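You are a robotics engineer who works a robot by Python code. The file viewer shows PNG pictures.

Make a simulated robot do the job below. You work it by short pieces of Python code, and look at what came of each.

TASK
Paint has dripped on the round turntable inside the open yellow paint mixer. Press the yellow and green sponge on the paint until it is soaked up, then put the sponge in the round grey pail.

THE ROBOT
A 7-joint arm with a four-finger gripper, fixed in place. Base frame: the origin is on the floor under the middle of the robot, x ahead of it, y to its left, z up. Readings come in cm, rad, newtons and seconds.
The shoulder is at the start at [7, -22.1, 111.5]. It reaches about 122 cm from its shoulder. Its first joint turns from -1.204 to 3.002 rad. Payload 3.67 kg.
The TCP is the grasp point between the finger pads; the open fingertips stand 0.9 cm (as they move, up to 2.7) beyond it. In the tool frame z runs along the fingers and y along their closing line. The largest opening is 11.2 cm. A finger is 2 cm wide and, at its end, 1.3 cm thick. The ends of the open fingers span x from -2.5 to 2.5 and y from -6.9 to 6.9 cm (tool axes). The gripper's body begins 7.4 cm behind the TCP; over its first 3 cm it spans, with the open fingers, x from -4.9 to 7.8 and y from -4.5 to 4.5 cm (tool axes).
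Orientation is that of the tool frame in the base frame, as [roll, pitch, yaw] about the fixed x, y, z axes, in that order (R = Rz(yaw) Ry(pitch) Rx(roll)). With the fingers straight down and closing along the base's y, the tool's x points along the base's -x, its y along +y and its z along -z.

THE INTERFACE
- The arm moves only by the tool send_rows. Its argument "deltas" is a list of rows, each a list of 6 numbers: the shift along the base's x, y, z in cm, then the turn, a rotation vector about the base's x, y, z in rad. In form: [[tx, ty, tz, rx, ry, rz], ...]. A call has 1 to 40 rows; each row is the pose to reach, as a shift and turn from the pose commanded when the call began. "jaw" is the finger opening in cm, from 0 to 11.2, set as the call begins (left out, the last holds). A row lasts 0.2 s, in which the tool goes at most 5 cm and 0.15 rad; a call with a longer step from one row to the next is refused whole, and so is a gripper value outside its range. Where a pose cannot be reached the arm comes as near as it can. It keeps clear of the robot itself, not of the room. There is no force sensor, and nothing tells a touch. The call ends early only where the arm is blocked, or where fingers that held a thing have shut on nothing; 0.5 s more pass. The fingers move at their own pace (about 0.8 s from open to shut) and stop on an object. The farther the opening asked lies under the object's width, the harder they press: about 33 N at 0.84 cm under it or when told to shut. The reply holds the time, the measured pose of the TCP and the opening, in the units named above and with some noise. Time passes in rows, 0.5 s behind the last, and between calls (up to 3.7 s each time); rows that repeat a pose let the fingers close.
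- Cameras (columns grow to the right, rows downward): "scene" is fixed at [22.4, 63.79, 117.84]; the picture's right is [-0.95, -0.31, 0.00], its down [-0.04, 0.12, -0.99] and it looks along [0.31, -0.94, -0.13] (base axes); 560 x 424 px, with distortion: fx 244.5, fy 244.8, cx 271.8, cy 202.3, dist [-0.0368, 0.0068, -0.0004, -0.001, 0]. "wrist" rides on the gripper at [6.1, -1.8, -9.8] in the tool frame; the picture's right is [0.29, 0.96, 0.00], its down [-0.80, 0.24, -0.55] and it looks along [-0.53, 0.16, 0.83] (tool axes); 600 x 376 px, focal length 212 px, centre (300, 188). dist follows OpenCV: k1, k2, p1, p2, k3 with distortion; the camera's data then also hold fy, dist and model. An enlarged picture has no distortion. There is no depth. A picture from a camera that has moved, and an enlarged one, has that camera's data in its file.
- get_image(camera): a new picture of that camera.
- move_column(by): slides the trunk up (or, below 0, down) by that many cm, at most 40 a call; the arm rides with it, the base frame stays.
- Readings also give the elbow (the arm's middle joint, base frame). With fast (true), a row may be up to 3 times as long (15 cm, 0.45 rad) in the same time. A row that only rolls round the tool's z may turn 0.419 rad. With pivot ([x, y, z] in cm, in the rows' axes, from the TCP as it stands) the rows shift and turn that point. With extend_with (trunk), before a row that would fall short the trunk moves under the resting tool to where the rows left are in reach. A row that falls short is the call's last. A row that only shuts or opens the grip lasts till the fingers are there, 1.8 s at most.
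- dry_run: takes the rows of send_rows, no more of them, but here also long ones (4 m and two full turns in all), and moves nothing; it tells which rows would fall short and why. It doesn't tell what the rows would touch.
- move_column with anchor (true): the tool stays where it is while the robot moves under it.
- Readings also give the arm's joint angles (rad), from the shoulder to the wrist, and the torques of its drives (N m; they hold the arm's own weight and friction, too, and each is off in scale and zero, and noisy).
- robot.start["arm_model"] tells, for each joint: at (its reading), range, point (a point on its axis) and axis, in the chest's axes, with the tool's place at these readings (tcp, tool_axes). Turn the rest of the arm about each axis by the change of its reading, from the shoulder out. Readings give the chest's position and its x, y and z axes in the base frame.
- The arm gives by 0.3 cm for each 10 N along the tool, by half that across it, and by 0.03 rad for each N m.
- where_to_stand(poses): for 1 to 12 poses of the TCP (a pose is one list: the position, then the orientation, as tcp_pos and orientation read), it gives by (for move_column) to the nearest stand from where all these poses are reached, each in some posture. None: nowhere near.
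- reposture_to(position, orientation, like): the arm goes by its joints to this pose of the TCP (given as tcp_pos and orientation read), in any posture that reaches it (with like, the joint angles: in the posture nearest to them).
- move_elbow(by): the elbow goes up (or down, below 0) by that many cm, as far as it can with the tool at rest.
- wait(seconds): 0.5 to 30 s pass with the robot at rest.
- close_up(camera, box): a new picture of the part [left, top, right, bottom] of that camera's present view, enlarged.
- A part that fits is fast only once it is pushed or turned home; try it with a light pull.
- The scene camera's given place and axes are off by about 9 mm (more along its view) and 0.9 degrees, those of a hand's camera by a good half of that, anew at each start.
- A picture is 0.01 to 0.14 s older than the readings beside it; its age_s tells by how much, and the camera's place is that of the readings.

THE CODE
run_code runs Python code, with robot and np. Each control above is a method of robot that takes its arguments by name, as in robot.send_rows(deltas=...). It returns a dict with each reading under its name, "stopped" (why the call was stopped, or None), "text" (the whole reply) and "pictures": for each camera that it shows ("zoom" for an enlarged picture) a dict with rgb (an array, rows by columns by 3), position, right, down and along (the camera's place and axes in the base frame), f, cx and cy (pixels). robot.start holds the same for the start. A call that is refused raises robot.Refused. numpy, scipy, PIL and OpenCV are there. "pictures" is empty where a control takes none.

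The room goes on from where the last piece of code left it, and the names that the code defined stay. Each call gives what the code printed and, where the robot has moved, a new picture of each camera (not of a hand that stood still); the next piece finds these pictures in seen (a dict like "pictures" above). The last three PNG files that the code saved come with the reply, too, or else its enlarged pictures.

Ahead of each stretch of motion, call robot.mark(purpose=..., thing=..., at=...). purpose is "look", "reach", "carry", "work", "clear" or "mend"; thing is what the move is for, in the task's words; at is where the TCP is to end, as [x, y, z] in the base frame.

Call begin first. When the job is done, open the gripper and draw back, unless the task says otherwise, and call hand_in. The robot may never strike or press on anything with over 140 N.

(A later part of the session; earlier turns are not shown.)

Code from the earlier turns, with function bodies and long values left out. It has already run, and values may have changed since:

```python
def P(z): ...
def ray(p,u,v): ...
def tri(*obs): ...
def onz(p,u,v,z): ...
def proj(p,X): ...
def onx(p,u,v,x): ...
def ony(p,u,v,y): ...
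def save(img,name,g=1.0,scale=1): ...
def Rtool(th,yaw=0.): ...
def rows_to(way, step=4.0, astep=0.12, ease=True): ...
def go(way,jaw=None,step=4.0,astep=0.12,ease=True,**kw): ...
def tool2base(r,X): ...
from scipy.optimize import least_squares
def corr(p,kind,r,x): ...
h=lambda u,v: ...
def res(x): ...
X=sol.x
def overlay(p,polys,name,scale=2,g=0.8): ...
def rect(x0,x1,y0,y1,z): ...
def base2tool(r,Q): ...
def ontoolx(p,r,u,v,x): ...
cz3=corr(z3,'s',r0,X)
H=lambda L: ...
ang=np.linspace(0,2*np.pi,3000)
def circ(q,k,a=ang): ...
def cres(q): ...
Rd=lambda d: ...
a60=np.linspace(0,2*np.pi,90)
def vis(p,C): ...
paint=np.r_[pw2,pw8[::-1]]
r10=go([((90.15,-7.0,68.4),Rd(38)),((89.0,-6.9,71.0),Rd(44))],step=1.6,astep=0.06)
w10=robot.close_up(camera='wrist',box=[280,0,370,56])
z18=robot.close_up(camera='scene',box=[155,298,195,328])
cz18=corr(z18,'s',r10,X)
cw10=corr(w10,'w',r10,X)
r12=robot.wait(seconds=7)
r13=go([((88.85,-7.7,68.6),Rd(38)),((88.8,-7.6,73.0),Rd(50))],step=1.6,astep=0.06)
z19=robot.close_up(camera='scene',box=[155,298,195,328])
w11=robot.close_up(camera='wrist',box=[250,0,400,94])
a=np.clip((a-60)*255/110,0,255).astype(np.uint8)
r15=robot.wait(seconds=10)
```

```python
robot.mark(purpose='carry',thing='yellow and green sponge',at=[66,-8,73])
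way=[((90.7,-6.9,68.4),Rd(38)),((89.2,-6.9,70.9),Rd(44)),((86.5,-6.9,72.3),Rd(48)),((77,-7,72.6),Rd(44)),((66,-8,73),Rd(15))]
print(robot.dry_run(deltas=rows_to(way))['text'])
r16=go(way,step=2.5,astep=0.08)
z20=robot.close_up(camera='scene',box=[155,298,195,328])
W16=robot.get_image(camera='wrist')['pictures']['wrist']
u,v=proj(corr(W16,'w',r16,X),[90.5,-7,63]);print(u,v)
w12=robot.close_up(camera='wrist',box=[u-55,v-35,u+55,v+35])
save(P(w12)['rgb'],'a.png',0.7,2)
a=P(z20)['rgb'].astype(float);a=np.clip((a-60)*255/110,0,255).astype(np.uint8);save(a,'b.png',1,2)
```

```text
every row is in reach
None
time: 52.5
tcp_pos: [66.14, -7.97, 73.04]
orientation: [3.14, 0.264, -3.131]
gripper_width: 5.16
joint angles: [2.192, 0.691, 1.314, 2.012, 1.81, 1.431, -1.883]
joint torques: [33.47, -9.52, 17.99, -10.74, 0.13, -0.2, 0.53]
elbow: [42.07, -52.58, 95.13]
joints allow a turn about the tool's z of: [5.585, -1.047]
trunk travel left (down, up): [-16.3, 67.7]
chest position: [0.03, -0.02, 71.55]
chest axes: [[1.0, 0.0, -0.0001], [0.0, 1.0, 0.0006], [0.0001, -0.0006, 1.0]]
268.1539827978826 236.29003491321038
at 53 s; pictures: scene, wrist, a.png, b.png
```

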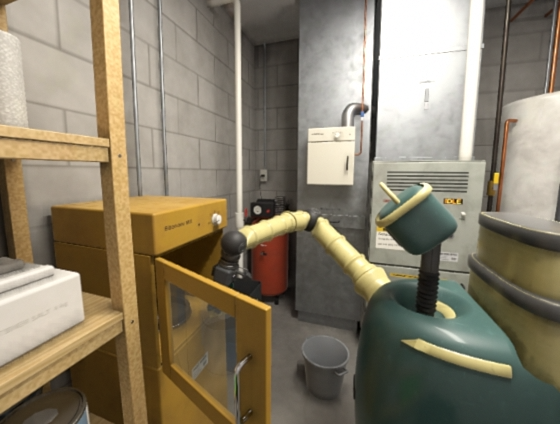

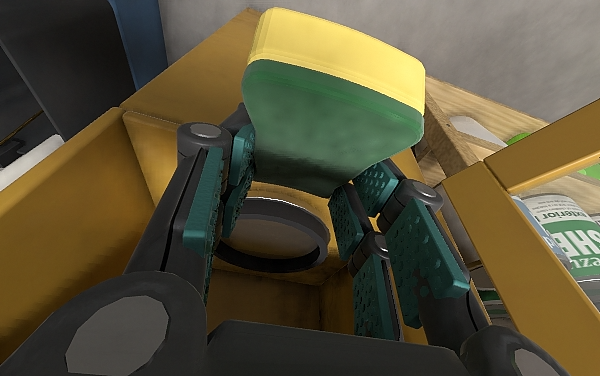

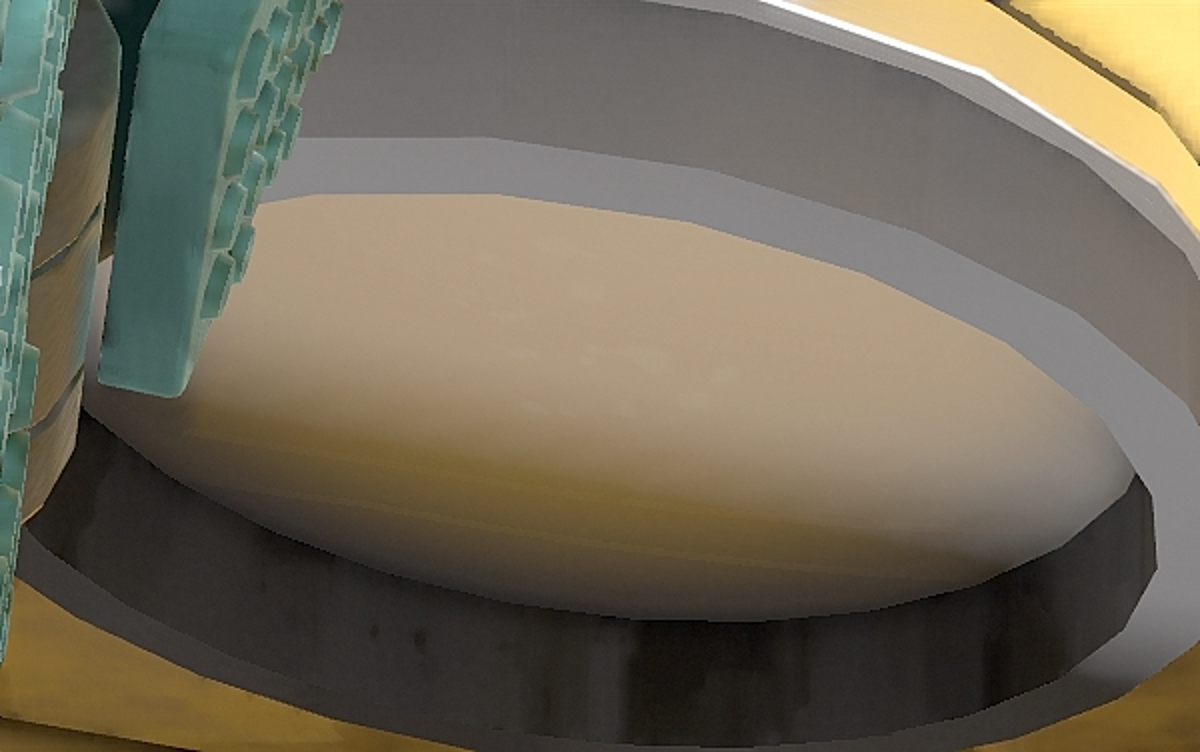

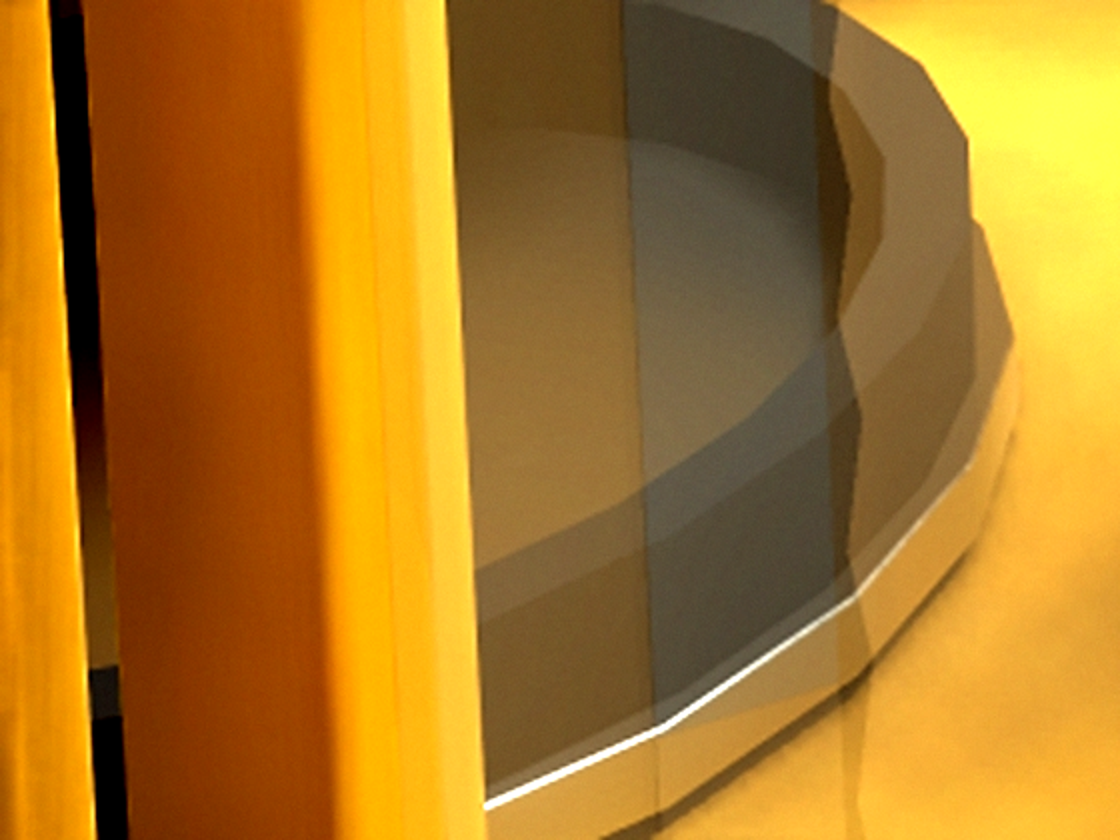

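```python
z21=robot.close_up(camera='scene',box=[280,328,375,400])
cz21=corr(z21,'s',r16,X)
pobs=[(cz3,'t',[(150,155),(170,112),(225,93),(290,108),(340,145),(362,190),(345,225),(285,244),(220,228),(170,195)]),(cz3,'b',[(177,342),(203,375),(255,398),(305,390),(326,365)])]
def pc(q,k,a=ang):
    r,z={'t':(q[3],q[2]),'b':(q[4],0.3)}[k]
    return np.c_[q[0]+r*np.cos(a),q[1]+r*np.sin(a),np.full(len(a),z)]
def pres(q):
    R=[]
    for p,k,o in pobs:
        C=pc(q,k);uv=proj(p,C);sc=np.linalg.norm(C.mean(0)-p['position'])/p['f']
        for a in o:
            d=uv-a;i=np.argmin((d**2).sum(1)[:-1]);t=uv[i+1]-uv[i];t/=np.linalg.norm(t)
            R.append((d[i,0]*t[1]-d[i,1]*t[0])*sc)
    return np.array(R)
s=least_squares(pres,[31,-54,24,12,9.5],diff_step=1e-4);PL=s.x;print(PL,np.std(s.fun))
overlay(cz21,[(pc(PL,'t',a60),(255,0,0)),(pc(PL,'b',a60),(0,0,255))],'a.png')
for yaw in (0,-0.5,-0.9):
    way=[((56,-30,62),Rtool(np.radians(8),yaw*.45)),((PL[0]+2,PL[1]-1,40),Rtool(0,yaw)),((PL[0]+1,PL[1]-1,10),Rtool(0,yaw))]
    print(yaw,robot.dry_run(deltas=rows_to(way))['text'])
```

```text
[ 33.49 -59.42  22.32  12.32   9.6 ] 0.2838326544712212
0 every row is in reach
-0.5 every row is in reach
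-0.9 every row is in reach
at 53 s; pictures: scene, wrist, a.png
```

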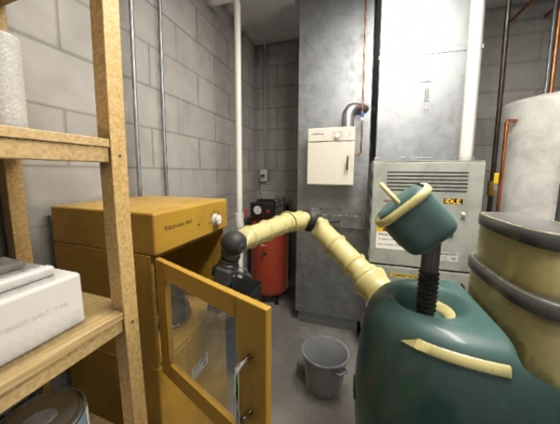

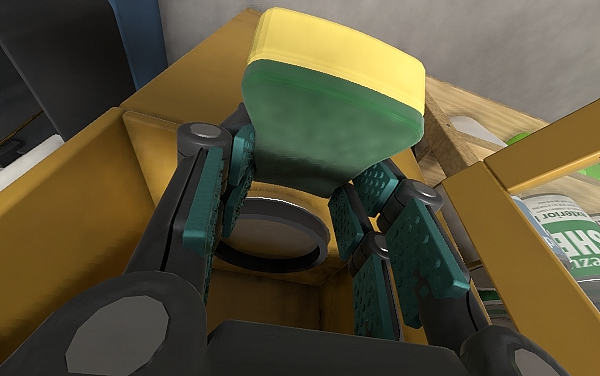

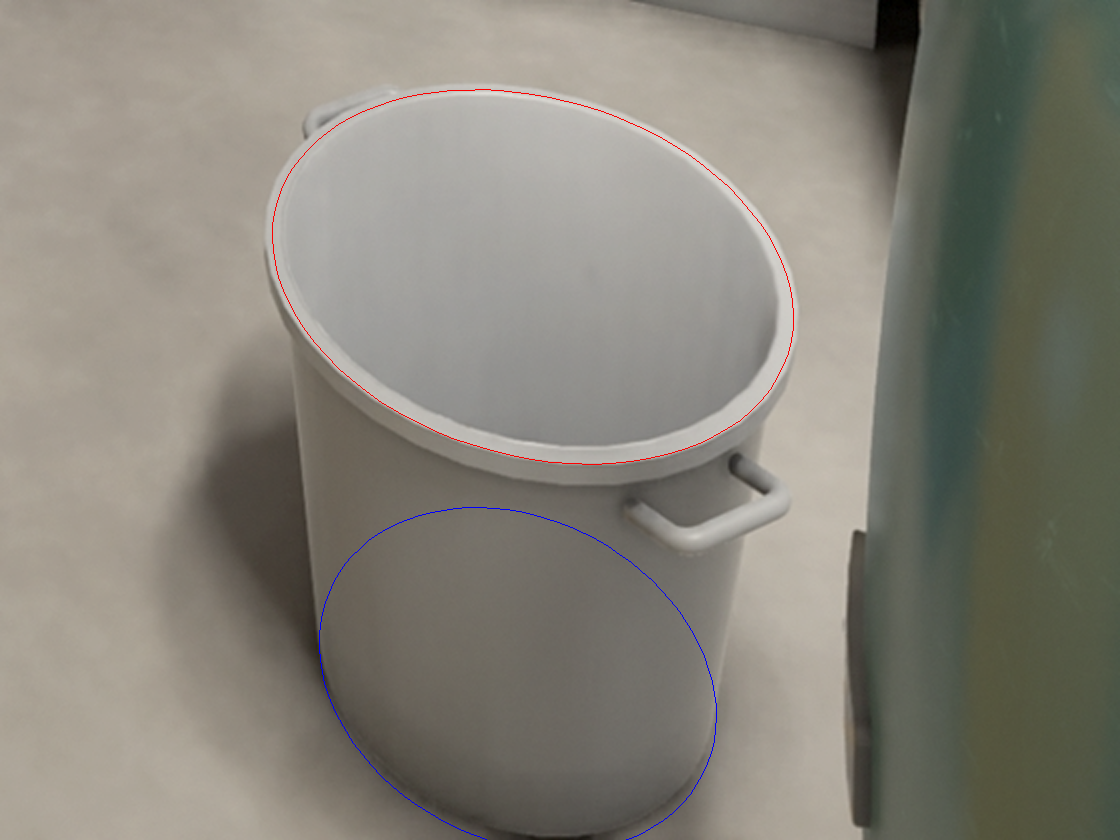

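```python
robot.mark(purpose='carry',thing='yellow and green sponge',at=[34.5,-60,10])
Rp=Rtool(0,-0.5)
r17=go([((55,-31,60),Rtool(np.radians(8),-0.22)),((41,-53,44),Rtool(np.radians(2),-0.44)),((34.5,-60,35),Rp)],step=4.0)
```

```text
None
time: 57.5
tcp_pos: [34.77, -60.11, 34.92]
orientation: [-3.14, 0.001, 2.64]
gripper_width: 5.16
joint angles: [1.979, 2.063, 0.97, 2.267, 1.272, 1.517, -2.37]
joint torques: [-1.48, -17.5, 17.07, 2.32, 0.44, 0.16, 0.65]
elbow: [-12.28, -69.27, 60.86]
joints allow a turn about the tool's z of: [5.585, -0.524]
trunk travel left (down, up): [-16.3, 67.7]
chest position: [0.02, -0.03, 71.6]
chest axes: [[1.0, -0.0001, -0.0001], [0.0001, 1.0, 0.0007], [0.0001, -0.0007, 1.0]]
at 58 s; pictures: scene, wrist
```

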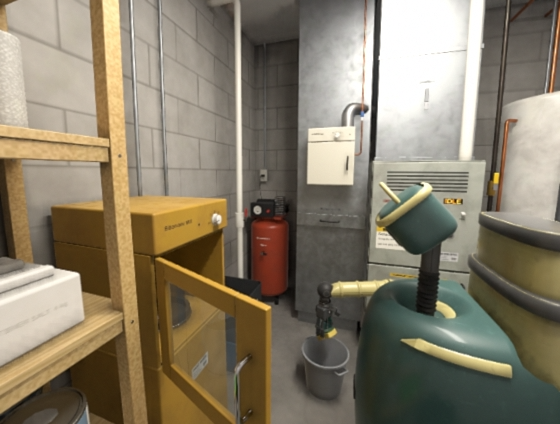

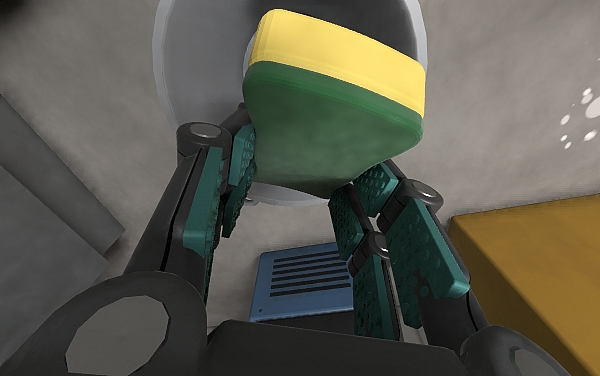

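```python
W17=seen['wrist'];cW17=corr(W17,'w',r17,X)
pobs=[(cz21,'t',H([(267,225),(310,135),(480,85),(620,113),(735,188),(798,315),(760,405),(590,464),(440,432),(320,350)])),(cz21,'b',H([(345,725),(420,797),(520,832),(630,826),(690,785)])),
(cW17,'t',[(159,2),(153,45),(158,90),(175,128),(419,2),(427,45),(425,80),(262,201),(290,206),(320,204)])]
s=least_squares(pres,PL,diff_step=1e-4);PL2=s.x;print(PL2,np.std(s.fun))
overlay(cW17,[(pc(PL2,'t',a60),(255,0,0)),(pc(PL2,'b',a60),(0,0,255))],'a.png')
tgt=np.r_[PL2[:2],10.0]-Rp.apply([1.0,-0.2,0]);print(tgt)
print(robot.dry_run(deltas=rows_to([(tgt,Rp)]))['text'])
```

```text
[ 33.62 -60.68  21.55  12.69  10.15] 0.09465216659553766
[ 34.59 -60.98  10.  ]
every row is in reach
at 58 s; pictures: scene, wrist, a.png
```

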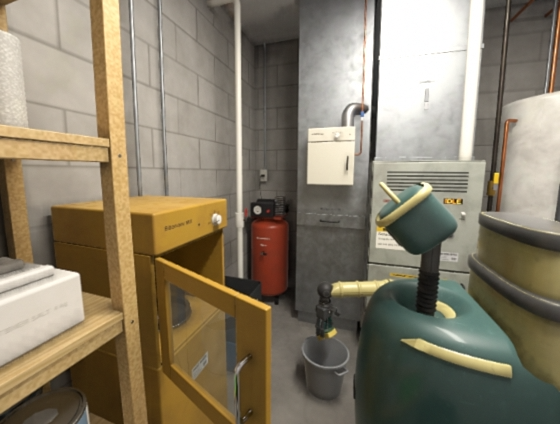

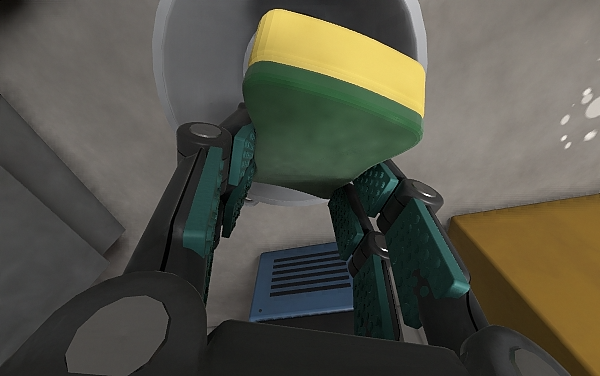

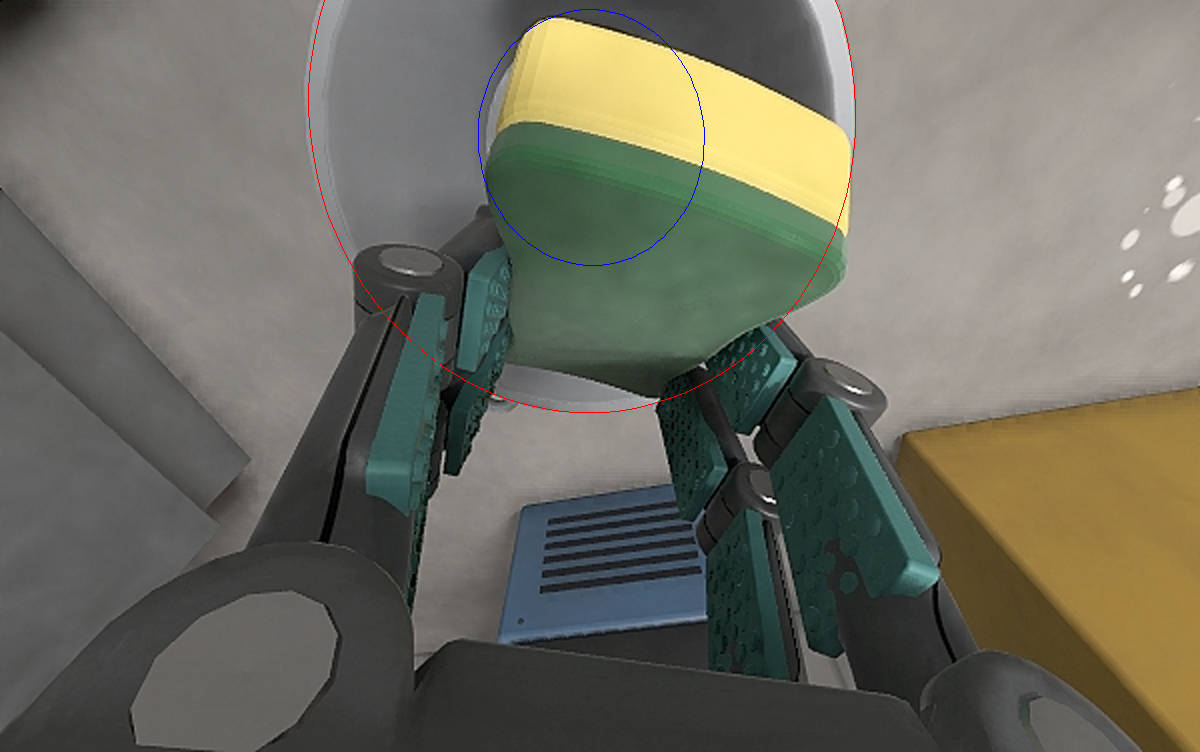

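```python
robot.mark(purpose='carry',thing='yellow and green sponge',at=[34.5,-61,8.2])
r18=go([((34.5,-61,28),Rp),((34.5,-61,8.2),Rp)],step=3.0)
```

```text
None
time: 60.0
tcp_pos: [34.67, -60.96, 8.26]
orientation: [-3.14, 0.001, 2.64]
gripper_width: 5.16
joint angles: [2.241, 1.833, 0.129, 1.934, 1.047, 0.932, -2.238]
joint torques: [4.3, -26.04, 15.33, 3.24, 0.54, -0.08, 0.65]
elbow: [-0.9, -72.55, 60.62]
joints allow a turn about the tool's z of: [5.76, -4.887]
trunk travel left (down, up): [-16.3, 67.7]
chest position: [0.02, -0.03, 71.59]
chest axes: [[1.0, -0.0001, -0.0001], [0.0001, 1.0, 0.0007], [0.0001, -0.0007, 1.0]]
at 60 s; pictures: scene, wrist
```

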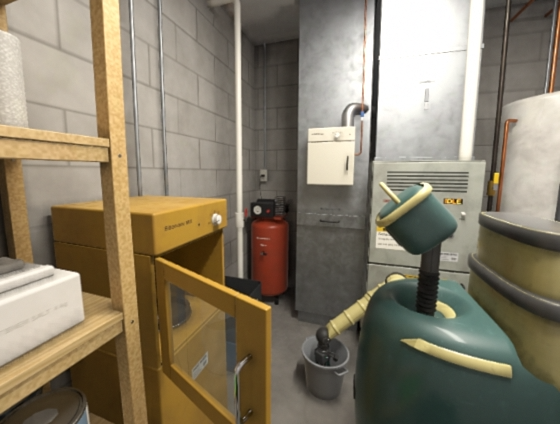

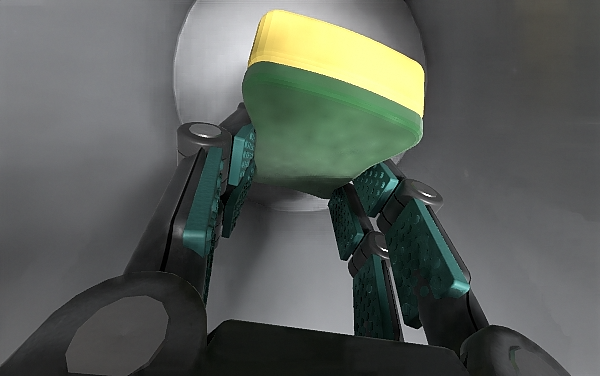

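```python
robot.mark(purpose='clear',thing='yellow and green sponge',at=[34.5,-61,42])
r19=robot.send_rows(deltas=[[0,0,0,0,0,0]],jaw=9.0);print(r19['stopped'],r19['gripper_width'])
r20=go([((34.5,-61,42),Rp)],step=4.0)
w13=robot.close_up(camera='wrist',box=[170,0,420,160])
z22=robot.close_up(camera='scene',box=[280,328,375,400])
z23=robot.close_up(camera='scene',box=[130,190,290,400])
save(P(w13)['rgb'],'a.png',0.8,1.5)
overlay(corr(z22,'s',r20,X),[(pc(PL2,'t',a60),(255,0,0))],'b.png',scale=1)
save(P(z23)['rgb'],'c.png',0.9,2)
```

```text
None 8.94
None
time: 62.9
tcp_pos: [34.69, -60.83, 42.12]
orientation: [-3.14, 0.001, 2.639]
gripper_width: 8.94
joint angles: [1.984, 2.073, 1.134, 2.292, 1.375, 1.648, -2.386]
joint torques: [-0.94, -17.27, 17.7, 0.38, 0.54, 0.12, 0.74]
elbow: [-12.49, -69.12, 60.98]
joints allow a turn about the tool's z of: [5.411, -0.524]
trunk travel left (down, up): [-16.3, 67.7]
chest position: [0.02, -0.02, 71.59]
chest axes: [[1.0, -0.0001, 0.0], [0.0001, 1.0, 0.0006], [0.0, -0.0006, 1.0]]
at 63 s; pictures: scene, wrist, a.png, b.png, c.png
```

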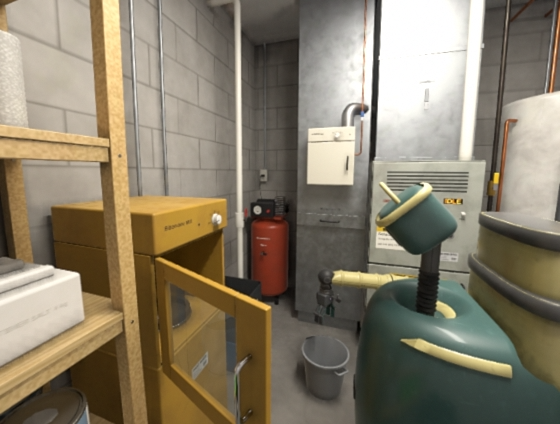

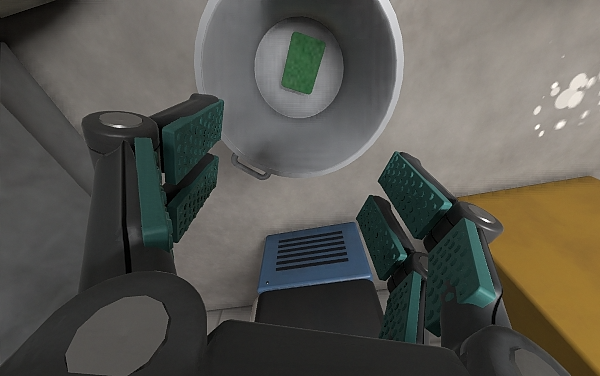

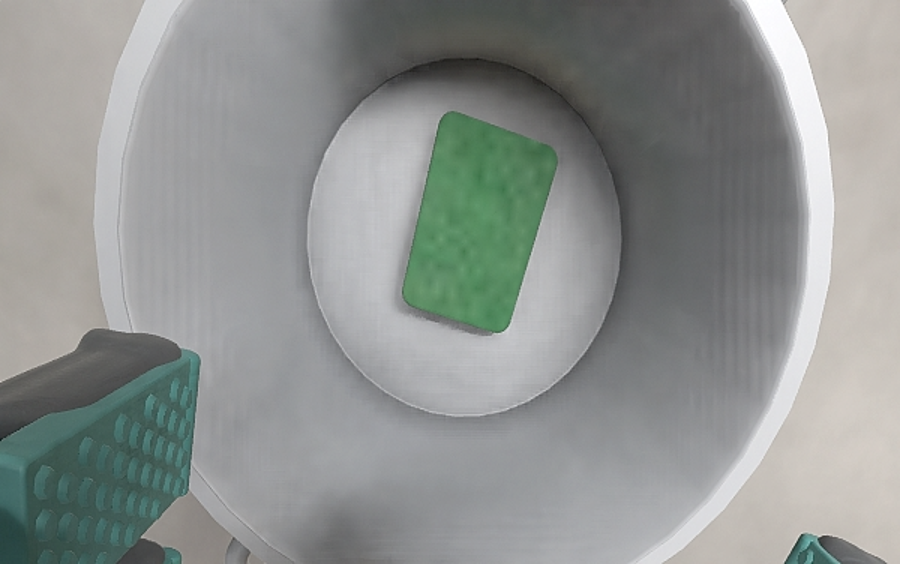

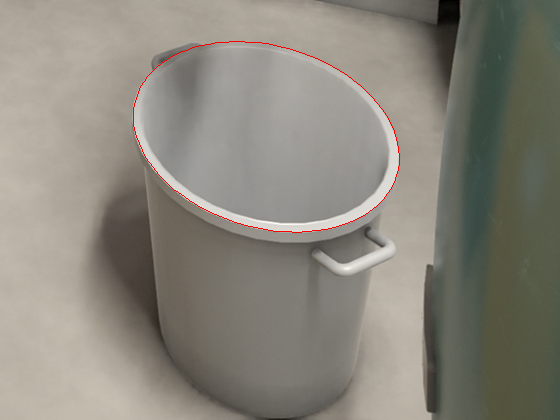

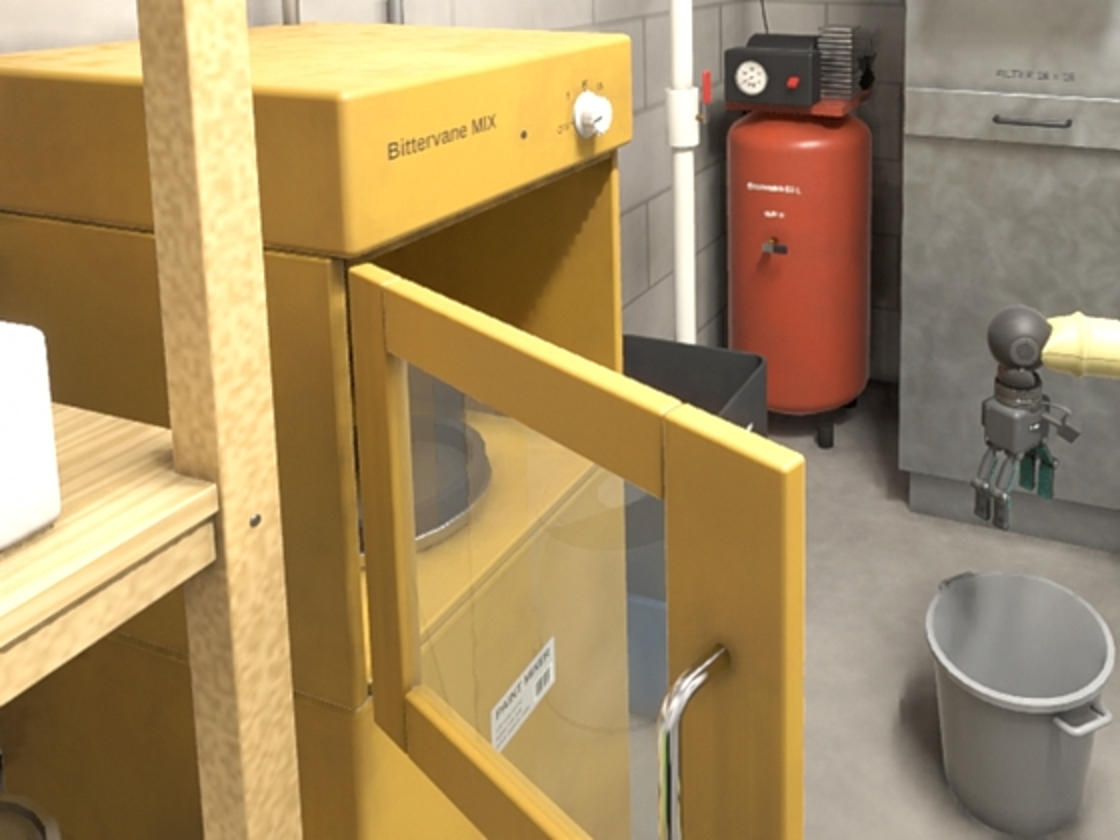

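Request:
hand_in()

```text
Handed in.
```

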